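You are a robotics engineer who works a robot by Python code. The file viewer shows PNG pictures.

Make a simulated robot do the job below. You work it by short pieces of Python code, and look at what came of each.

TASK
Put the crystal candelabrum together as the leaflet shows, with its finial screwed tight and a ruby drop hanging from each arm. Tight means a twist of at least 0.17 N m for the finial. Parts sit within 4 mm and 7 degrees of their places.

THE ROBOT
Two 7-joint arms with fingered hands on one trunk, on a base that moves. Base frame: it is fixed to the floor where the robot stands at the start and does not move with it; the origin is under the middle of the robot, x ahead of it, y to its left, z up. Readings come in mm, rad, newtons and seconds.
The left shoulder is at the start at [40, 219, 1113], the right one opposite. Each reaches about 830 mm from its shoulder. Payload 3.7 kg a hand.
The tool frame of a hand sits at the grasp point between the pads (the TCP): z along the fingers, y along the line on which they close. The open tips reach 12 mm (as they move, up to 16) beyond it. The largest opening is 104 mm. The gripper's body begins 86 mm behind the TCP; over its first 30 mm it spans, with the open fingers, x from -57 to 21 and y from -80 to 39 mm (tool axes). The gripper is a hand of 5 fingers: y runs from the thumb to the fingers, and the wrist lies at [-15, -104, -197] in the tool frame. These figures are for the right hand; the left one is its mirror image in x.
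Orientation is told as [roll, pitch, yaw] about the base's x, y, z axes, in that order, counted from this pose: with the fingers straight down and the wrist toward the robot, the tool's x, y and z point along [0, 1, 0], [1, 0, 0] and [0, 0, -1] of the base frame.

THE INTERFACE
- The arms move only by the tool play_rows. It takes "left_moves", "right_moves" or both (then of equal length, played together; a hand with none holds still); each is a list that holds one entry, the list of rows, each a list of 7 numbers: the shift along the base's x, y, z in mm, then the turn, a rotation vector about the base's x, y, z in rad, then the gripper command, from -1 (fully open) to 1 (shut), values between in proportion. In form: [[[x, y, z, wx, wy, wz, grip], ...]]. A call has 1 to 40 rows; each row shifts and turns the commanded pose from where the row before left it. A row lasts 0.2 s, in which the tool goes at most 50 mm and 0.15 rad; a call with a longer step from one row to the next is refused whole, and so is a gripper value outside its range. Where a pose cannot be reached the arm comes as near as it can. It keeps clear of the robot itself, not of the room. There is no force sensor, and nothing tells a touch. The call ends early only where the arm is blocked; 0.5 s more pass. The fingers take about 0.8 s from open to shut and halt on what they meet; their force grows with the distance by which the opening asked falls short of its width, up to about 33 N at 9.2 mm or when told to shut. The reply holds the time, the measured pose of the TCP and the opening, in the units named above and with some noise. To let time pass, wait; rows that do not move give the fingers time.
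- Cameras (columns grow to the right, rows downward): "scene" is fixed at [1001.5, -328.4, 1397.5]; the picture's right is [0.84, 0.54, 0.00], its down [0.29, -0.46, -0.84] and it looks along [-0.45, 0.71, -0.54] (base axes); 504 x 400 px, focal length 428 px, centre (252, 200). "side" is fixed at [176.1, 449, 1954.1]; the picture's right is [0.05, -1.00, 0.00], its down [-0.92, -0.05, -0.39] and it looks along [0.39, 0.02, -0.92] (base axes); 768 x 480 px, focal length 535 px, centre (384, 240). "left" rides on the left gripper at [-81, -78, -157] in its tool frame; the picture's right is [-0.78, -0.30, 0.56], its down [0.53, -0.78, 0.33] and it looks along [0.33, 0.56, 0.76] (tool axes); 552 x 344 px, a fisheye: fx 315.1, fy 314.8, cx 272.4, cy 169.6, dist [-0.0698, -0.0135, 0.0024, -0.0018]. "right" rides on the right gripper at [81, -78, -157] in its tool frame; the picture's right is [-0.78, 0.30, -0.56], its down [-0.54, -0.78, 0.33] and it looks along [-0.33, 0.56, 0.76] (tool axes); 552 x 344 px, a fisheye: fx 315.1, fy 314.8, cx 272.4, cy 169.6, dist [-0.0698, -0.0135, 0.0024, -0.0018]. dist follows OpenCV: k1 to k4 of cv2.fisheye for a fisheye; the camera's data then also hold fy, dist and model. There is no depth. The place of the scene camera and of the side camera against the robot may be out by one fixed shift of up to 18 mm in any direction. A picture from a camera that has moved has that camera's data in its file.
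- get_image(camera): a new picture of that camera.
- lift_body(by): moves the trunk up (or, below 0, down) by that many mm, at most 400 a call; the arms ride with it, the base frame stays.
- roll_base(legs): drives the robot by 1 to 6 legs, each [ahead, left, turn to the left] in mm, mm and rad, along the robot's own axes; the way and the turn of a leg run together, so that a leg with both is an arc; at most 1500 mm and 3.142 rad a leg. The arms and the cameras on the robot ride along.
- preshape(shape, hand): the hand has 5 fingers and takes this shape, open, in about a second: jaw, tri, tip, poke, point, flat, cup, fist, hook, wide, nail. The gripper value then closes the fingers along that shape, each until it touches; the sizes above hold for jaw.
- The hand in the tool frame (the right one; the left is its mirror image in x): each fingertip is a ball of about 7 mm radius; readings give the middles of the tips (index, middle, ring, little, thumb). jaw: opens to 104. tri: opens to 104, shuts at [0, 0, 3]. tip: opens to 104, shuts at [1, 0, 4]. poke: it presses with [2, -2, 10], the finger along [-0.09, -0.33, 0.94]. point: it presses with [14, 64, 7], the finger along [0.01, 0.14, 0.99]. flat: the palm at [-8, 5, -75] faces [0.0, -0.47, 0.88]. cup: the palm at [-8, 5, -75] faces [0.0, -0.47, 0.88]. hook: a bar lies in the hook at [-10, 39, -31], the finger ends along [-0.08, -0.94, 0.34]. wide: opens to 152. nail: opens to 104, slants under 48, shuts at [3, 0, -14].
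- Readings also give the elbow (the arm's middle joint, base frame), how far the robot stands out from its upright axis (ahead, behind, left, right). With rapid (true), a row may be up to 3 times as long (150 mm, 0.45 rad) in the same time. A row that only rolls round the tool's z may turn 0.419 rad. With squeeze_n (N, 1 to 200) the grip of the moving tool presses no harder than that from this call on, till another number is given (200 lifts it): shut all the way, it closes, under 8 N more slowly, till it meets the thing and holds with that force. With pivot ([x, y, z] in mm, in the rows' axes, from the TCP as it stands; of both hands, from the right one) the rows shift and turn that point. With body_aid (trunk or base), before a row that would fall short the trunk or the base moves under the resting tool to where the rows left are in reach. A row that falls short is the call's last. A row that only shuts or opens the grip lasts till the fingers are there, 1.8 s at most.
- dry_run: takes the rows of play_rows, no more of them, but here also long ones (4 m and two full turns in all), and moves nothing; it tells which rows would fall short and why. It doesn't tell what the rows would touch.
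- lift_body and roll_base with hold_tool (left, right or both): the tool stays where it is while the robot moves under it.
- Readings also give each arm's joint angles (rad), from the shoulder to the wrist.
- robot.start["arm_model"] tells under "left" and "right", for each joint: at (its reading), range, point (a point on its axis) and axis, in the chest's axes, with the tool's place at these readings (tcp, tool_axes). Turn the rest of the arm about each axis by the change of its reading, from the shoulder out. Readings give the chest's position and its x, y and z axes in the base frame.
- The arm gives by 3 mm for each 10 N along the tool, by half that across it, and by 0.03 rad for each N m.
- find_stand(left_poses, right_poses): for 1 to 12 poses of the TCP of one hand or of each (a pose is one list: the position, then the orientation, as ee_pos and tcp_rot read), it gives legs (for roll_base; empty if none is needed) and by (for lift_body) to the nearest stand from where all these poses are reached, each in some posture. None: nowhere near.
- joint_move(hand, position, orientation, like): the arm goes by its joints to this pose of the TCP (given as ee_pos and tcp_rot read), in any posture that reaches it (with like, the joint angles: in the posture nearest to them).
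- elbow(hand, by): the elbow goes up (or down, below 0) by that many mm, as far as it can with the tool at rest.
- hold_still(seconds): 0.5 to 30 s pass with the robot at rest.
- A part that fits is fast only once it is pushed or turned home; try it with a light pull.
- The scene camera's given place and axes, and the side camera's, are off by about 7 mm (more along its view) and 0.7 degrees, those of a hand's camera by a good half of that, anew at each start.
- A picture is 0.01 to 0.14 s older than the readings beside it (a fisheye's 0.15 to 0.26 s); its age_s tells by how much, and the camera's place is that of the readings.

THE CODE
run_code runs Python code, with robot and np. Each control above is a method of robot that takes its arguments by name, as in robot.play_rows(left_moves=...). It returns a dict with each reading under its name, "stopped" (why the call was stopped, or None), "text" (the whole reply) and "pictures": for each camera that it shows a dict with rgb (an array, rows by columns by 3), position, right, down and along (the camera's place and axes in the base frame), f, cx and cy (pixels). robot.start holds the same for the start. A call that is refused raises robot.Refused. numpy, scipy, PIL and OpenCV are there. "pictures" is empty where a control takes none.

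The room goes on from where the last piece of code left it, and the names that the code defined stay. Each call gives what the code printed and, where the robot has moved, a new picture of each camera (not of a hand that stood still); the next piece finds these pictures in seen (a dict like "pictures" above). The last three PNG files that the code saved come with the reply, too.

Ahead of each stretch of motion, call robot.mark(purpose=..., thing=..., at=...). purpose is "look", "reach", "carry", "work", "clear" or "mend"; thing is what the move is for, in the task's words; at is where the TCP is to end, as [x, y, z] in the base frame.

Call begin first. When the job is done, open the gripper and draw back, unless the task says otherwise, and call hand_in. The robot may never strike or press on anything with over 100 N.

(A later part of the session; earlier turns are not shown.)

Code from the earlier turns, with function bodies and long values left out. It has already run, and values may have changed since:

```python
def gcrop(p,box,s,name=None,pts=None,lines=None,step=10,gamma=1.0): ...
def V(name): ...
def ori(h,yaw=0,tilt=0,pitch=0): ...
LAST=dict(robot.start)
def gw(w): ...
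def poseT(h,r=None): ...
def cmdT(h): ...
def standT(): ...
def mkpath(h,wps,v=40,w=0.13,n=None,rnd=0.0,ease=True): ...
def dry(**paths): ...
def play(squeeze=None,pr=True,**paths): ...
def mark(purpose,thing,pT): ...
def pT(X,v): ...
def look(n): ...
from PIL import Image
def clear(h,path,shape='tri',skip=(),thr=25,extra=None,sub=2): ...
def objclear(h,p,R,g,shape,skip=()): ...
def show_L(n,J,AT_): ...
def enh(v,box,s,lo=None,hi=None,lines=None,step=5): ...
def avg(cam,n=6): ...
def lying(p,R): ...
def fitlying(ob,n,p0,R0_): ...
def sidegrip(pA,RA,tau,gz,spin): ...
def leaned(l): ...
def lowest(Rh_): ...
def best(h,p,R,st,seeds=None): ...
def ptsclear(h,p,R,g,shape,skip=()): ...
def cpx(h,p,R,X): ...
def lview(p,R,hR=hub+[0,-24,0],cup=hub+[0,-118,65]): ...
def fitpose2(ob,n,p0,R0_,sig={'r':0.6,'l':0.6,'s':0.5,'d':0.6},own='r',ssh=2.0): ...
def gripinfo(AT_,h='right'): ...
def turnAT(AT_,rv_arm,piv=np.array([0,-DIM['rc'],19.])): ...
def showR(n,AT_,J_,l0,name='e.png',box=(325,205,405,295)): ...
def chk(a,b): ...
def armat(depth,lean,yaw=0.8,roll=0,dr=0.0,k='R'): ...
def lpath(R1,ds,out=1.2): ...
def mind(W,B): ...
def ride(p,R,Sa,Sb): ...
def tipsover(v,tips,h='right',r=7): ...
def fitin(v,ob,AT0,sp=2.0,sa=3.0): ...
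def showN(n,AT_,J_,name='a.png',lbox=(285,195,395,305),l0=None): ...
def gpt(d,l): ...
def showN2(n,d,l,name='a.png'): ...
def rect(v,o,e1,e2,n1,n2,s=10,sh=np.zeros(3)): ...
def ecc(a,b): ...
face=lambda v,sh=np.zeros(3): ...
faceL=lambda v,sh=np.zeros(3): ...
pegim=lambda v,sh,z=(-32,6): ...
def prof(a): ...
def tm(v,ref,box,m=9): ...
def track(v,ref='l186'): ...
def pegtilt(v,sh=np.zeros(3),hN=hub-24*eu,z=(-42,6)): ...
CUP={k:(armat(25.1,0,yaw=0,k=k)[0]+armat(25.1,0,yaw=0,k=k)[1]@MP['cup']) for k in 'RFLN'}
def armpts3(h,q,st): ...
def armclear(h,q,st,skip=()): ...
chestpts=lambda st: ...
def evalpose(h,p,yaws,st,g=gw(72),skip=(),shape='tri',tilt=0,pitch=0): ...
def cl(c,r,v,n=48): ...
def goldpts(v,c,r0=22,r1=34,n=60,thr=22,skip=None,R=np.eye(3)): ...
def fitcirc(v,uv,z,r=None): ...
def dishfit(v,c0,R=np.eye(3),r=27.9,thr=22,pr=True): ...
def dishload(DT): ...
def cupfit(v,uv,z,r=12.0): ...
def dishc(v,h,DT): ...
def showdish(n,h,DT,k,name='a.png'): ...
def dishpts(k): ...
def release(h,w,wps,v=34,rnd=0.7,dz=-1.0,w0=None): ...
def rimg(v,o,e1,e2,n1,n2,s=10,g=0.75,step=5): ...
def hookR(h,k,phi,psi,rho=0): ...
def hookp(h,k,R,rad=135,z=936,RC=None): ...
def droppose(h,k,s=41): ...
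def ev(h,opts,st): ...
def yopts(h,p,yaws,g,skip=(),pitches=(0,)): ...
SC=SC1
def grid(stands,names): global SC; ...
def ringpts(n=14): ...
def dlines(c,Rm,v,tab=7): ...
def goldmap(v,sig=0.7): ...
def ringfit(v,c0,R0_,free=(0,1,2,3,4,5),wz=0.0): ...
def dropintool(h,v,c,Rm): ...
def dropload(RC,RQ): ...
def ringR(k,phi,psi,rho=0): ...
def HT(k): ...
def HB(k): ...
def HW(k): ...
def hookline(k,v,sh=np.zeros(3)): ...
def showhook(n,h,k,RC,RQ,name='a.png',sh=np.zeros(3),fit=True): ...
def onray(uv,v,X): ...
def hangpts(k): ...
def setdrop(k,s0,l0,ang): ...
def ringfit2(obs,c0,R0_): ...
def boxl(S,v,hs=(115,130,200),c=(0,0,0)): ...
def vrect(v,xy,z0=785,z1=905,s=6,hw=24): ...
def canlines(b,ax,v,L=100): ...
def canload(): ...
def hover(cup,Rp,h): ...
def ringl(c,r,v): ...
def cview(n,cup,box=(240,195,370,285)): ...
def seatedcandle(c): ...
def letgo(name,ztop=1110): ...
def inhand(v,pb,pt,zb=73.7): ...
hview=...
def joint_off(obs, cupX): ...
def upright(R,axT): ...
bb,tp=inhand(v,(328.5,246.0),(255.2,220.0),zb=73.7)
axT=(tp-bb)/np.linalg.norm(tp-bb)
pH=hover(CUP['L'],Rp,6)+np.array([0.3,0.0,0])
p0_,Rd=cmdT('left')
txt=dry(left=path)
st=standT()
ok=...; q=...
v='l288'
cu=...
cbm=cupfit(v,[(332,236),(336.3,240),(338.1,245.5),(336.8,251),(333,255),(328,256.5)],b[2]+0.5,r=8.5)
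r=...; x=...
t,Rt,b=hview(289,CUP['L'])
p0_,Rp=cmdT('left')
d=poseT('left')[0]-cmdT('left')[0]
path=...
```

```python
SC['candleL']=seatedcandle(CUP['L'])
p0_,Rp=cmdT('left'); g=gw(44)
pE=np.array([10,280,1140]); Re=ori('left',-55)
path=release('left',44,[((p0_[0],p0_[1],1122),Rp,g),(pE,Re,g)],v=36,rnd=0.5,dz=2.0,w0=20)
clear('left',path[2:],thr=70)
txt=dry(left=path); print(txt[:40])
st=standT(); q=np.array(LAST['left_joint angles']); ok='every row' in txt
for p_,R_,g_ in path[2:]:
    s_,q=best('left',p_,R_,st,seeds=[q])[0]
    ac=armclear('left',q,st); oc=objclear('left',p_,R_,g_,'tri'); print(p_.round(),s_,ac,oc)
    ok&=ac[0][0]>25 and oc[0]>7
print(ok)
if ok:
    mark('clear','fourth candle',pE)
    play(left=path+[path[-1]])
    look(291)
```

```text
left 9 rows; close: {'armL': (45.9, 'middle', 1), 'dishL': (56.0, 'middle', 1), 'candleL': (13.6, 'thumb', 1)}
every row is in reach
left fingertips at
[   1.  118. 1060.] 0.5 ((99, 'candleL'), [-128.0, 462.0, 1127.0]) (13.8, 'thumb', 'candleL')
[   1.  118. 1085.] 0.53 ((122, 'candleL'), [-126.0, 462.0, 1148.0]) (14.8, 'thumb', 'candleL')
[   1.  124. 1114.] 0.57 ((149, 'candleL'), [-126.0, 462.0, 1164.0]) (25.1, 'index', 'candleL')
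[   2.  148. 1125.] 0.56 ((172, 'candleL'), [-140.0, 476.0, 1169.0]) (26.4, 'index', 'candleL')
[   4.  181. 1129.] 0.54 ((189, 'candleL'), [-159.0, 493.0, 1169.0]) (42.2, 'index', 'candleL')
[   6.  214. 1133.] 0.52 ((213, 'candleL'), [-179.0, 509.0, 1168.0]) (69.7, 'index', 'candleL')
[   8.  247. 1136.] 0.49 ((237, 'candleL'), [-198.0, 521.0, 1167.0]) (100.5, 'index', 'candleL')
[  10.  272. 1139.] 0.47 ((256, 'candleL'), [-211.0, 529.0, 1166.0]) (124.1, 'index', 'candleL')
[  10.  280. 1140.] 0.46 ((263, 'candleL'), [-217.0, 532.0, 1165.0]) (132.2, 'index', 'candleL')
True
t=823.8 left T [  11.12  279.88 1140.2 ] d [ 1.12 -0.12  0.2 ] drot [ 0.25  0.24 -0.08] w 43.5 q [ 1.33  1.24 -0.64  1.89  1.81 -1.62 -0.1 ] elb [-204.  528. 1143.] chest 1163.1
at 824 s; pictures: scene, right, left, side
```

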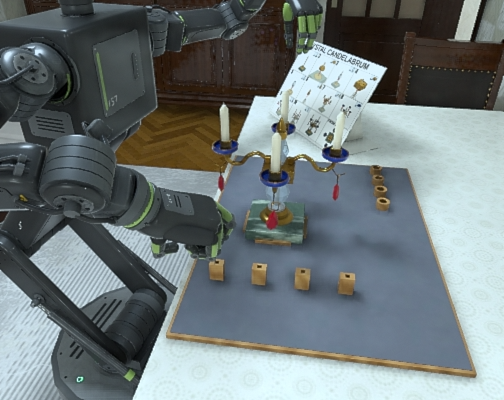

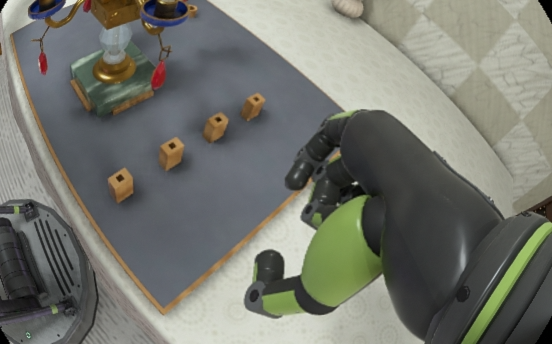

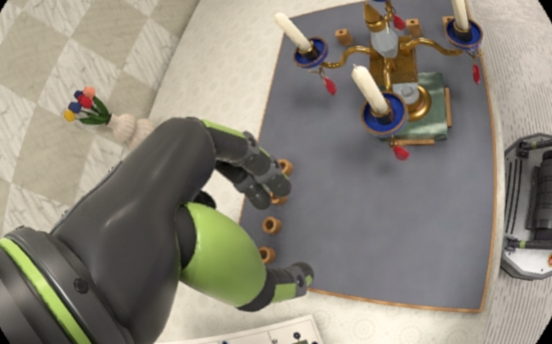

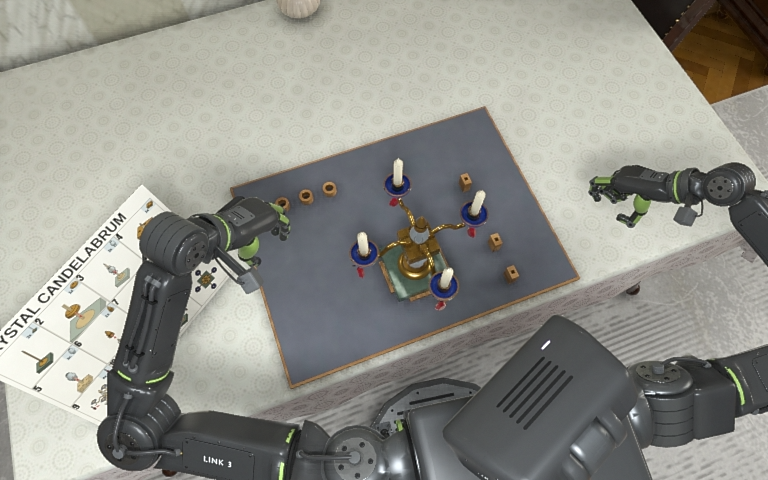

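```python
def ovl(v):
    L=[]
    for k,c in CUP.items():
        L+=canlines(np.array([c[0],c[1],980.0]),[0,0,1],v)[2:]
    return L
a1=gcrop(V('s291'),(200,75,365,250),5,None,gamma=0.9,step=20)
a2=gcrop(V('s291'),(200,75,365,250),5,None,lines=ovl('s291'),gamma=0.9,step=20)
im=Image.new('RGB',(a1.width+a2.width,a1.height)); im.paste(a1,(0,0)); im.paste(a2,(a1.width,0)); im.save('a.png')
a1=gcrop(V('d291'),(335,145,505,320),5,None,lines=ovl('d291'),gamma=0.8,step=20)
a2=gcrop(V('l291'),(265,0,495,175),5,None,gamma=0.8,step=20)
im=Image.new('RGB',(a1.width+a2.width,a1.height)); im.paste(a1,(0,0)); im.paste(a2,(a1.width,0)); im.save('b.png')
a1=gcrop(V('d268'),(0,180,240,430),4,None,step=0)
a2=gcrop(V('r291'),(15,0,215,125),5,None,gamma=0.7,step=0)
im=Image.new('RGB',(a1.width+a2.width,a1.height)); im.paste(a1,(0,0)); im.paste(a2,(a1.width,0)); im.save('c.png')
```

```text
at 824 s; pictures: a.png, b.png, c.png
```

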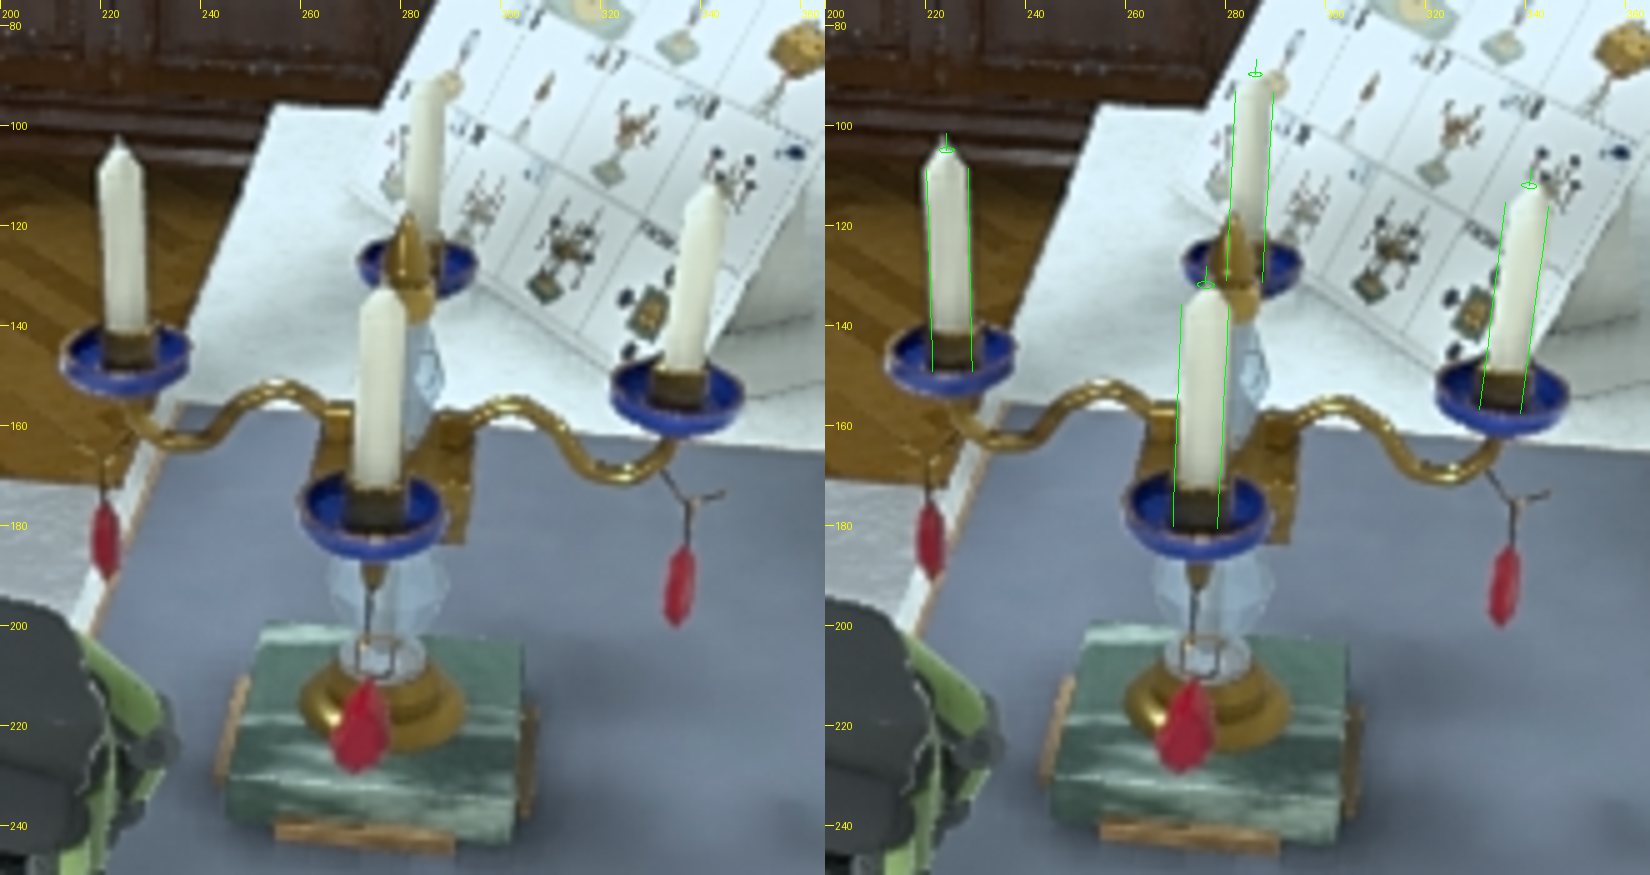

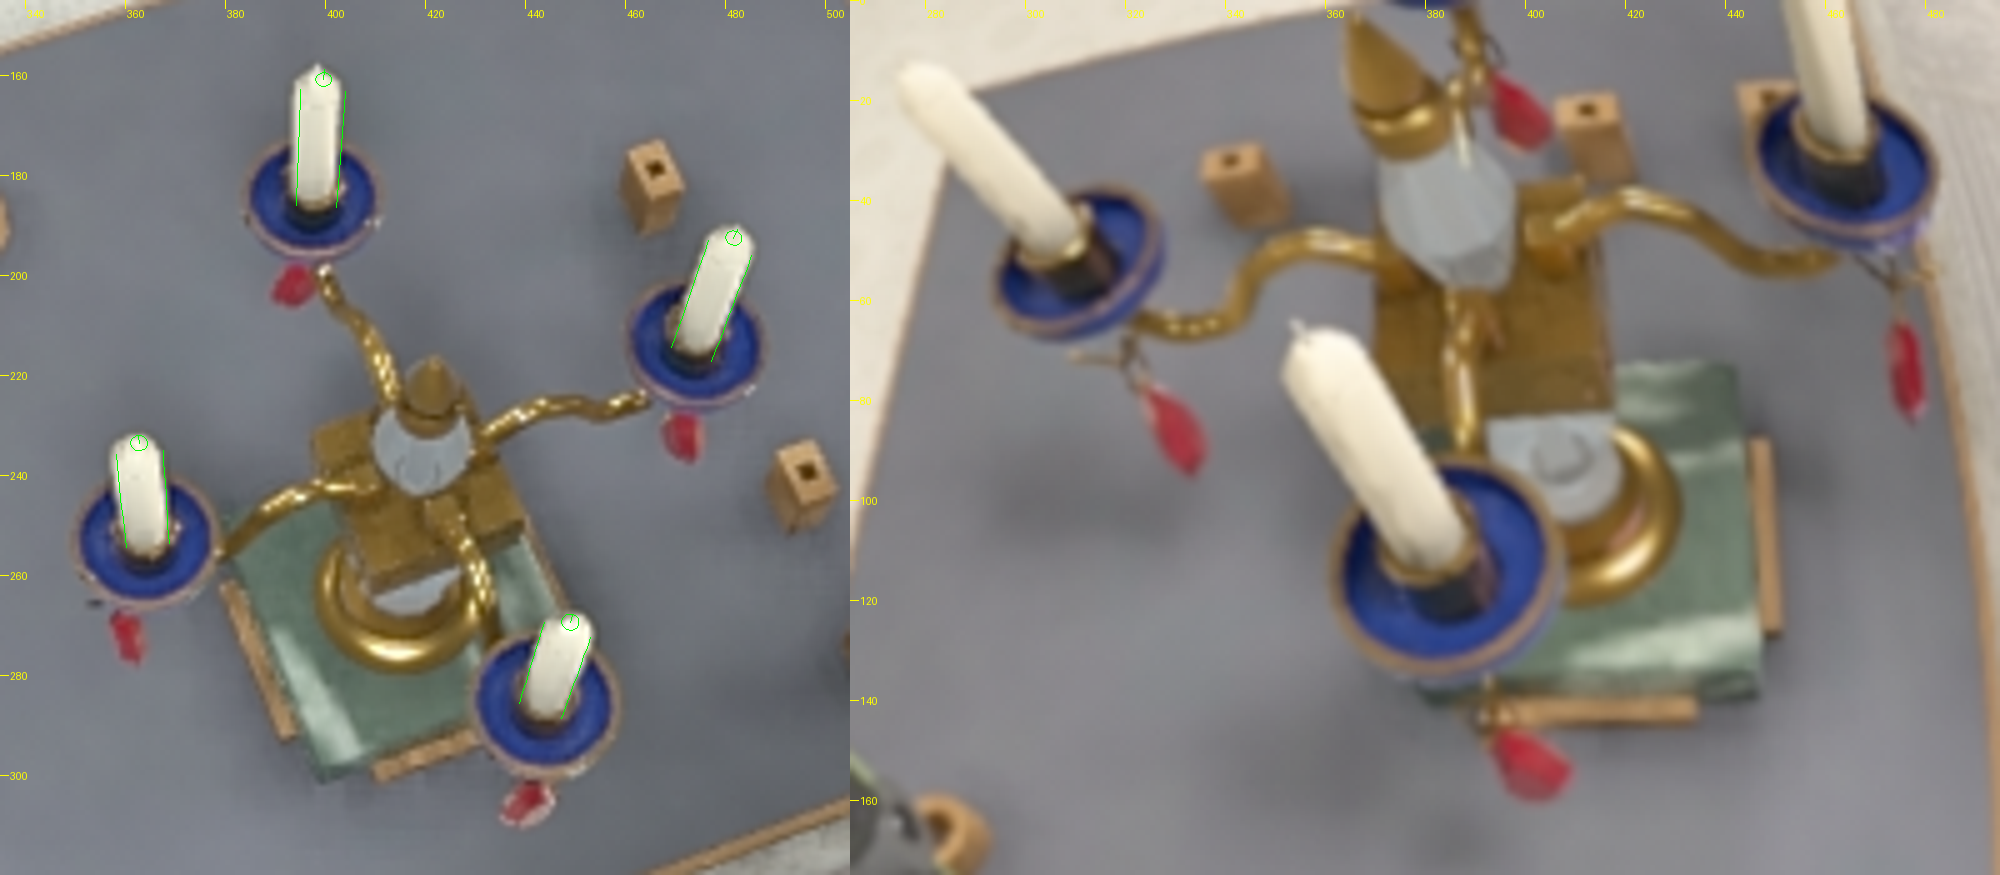

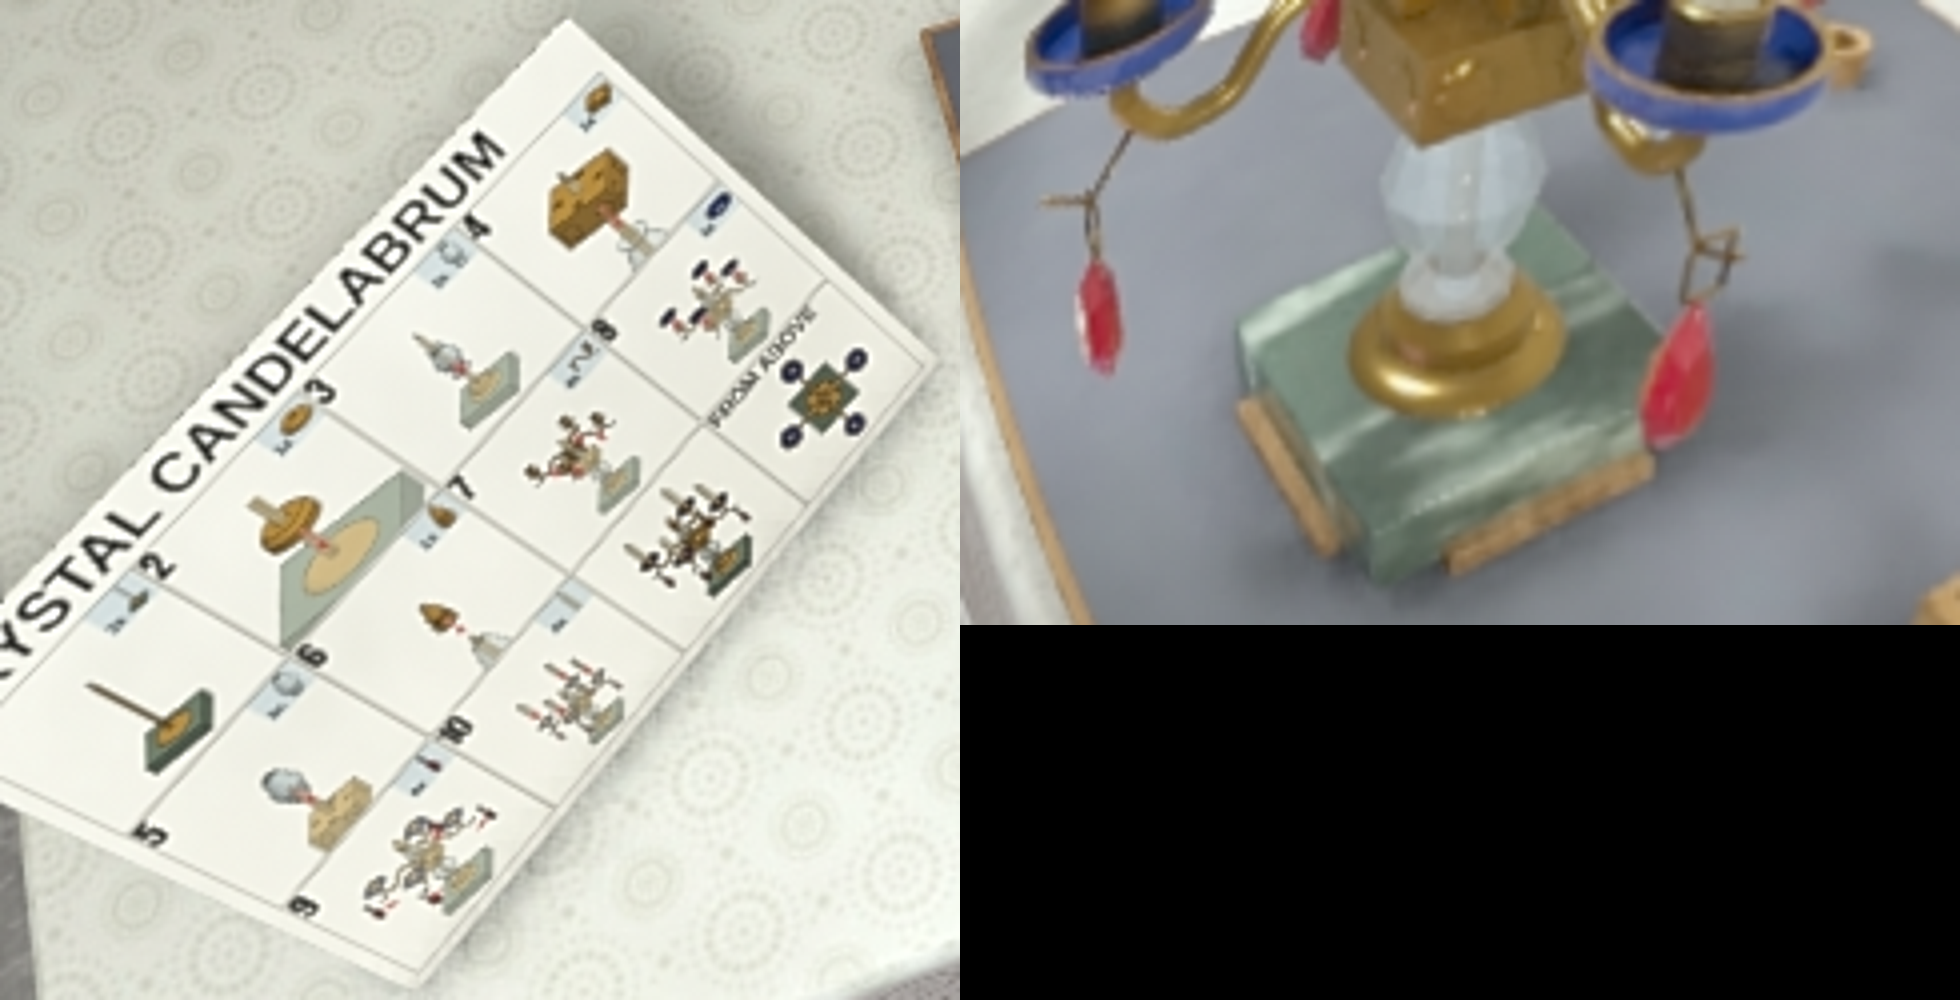

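Request:
hand_in()

```text
Handed in.
```

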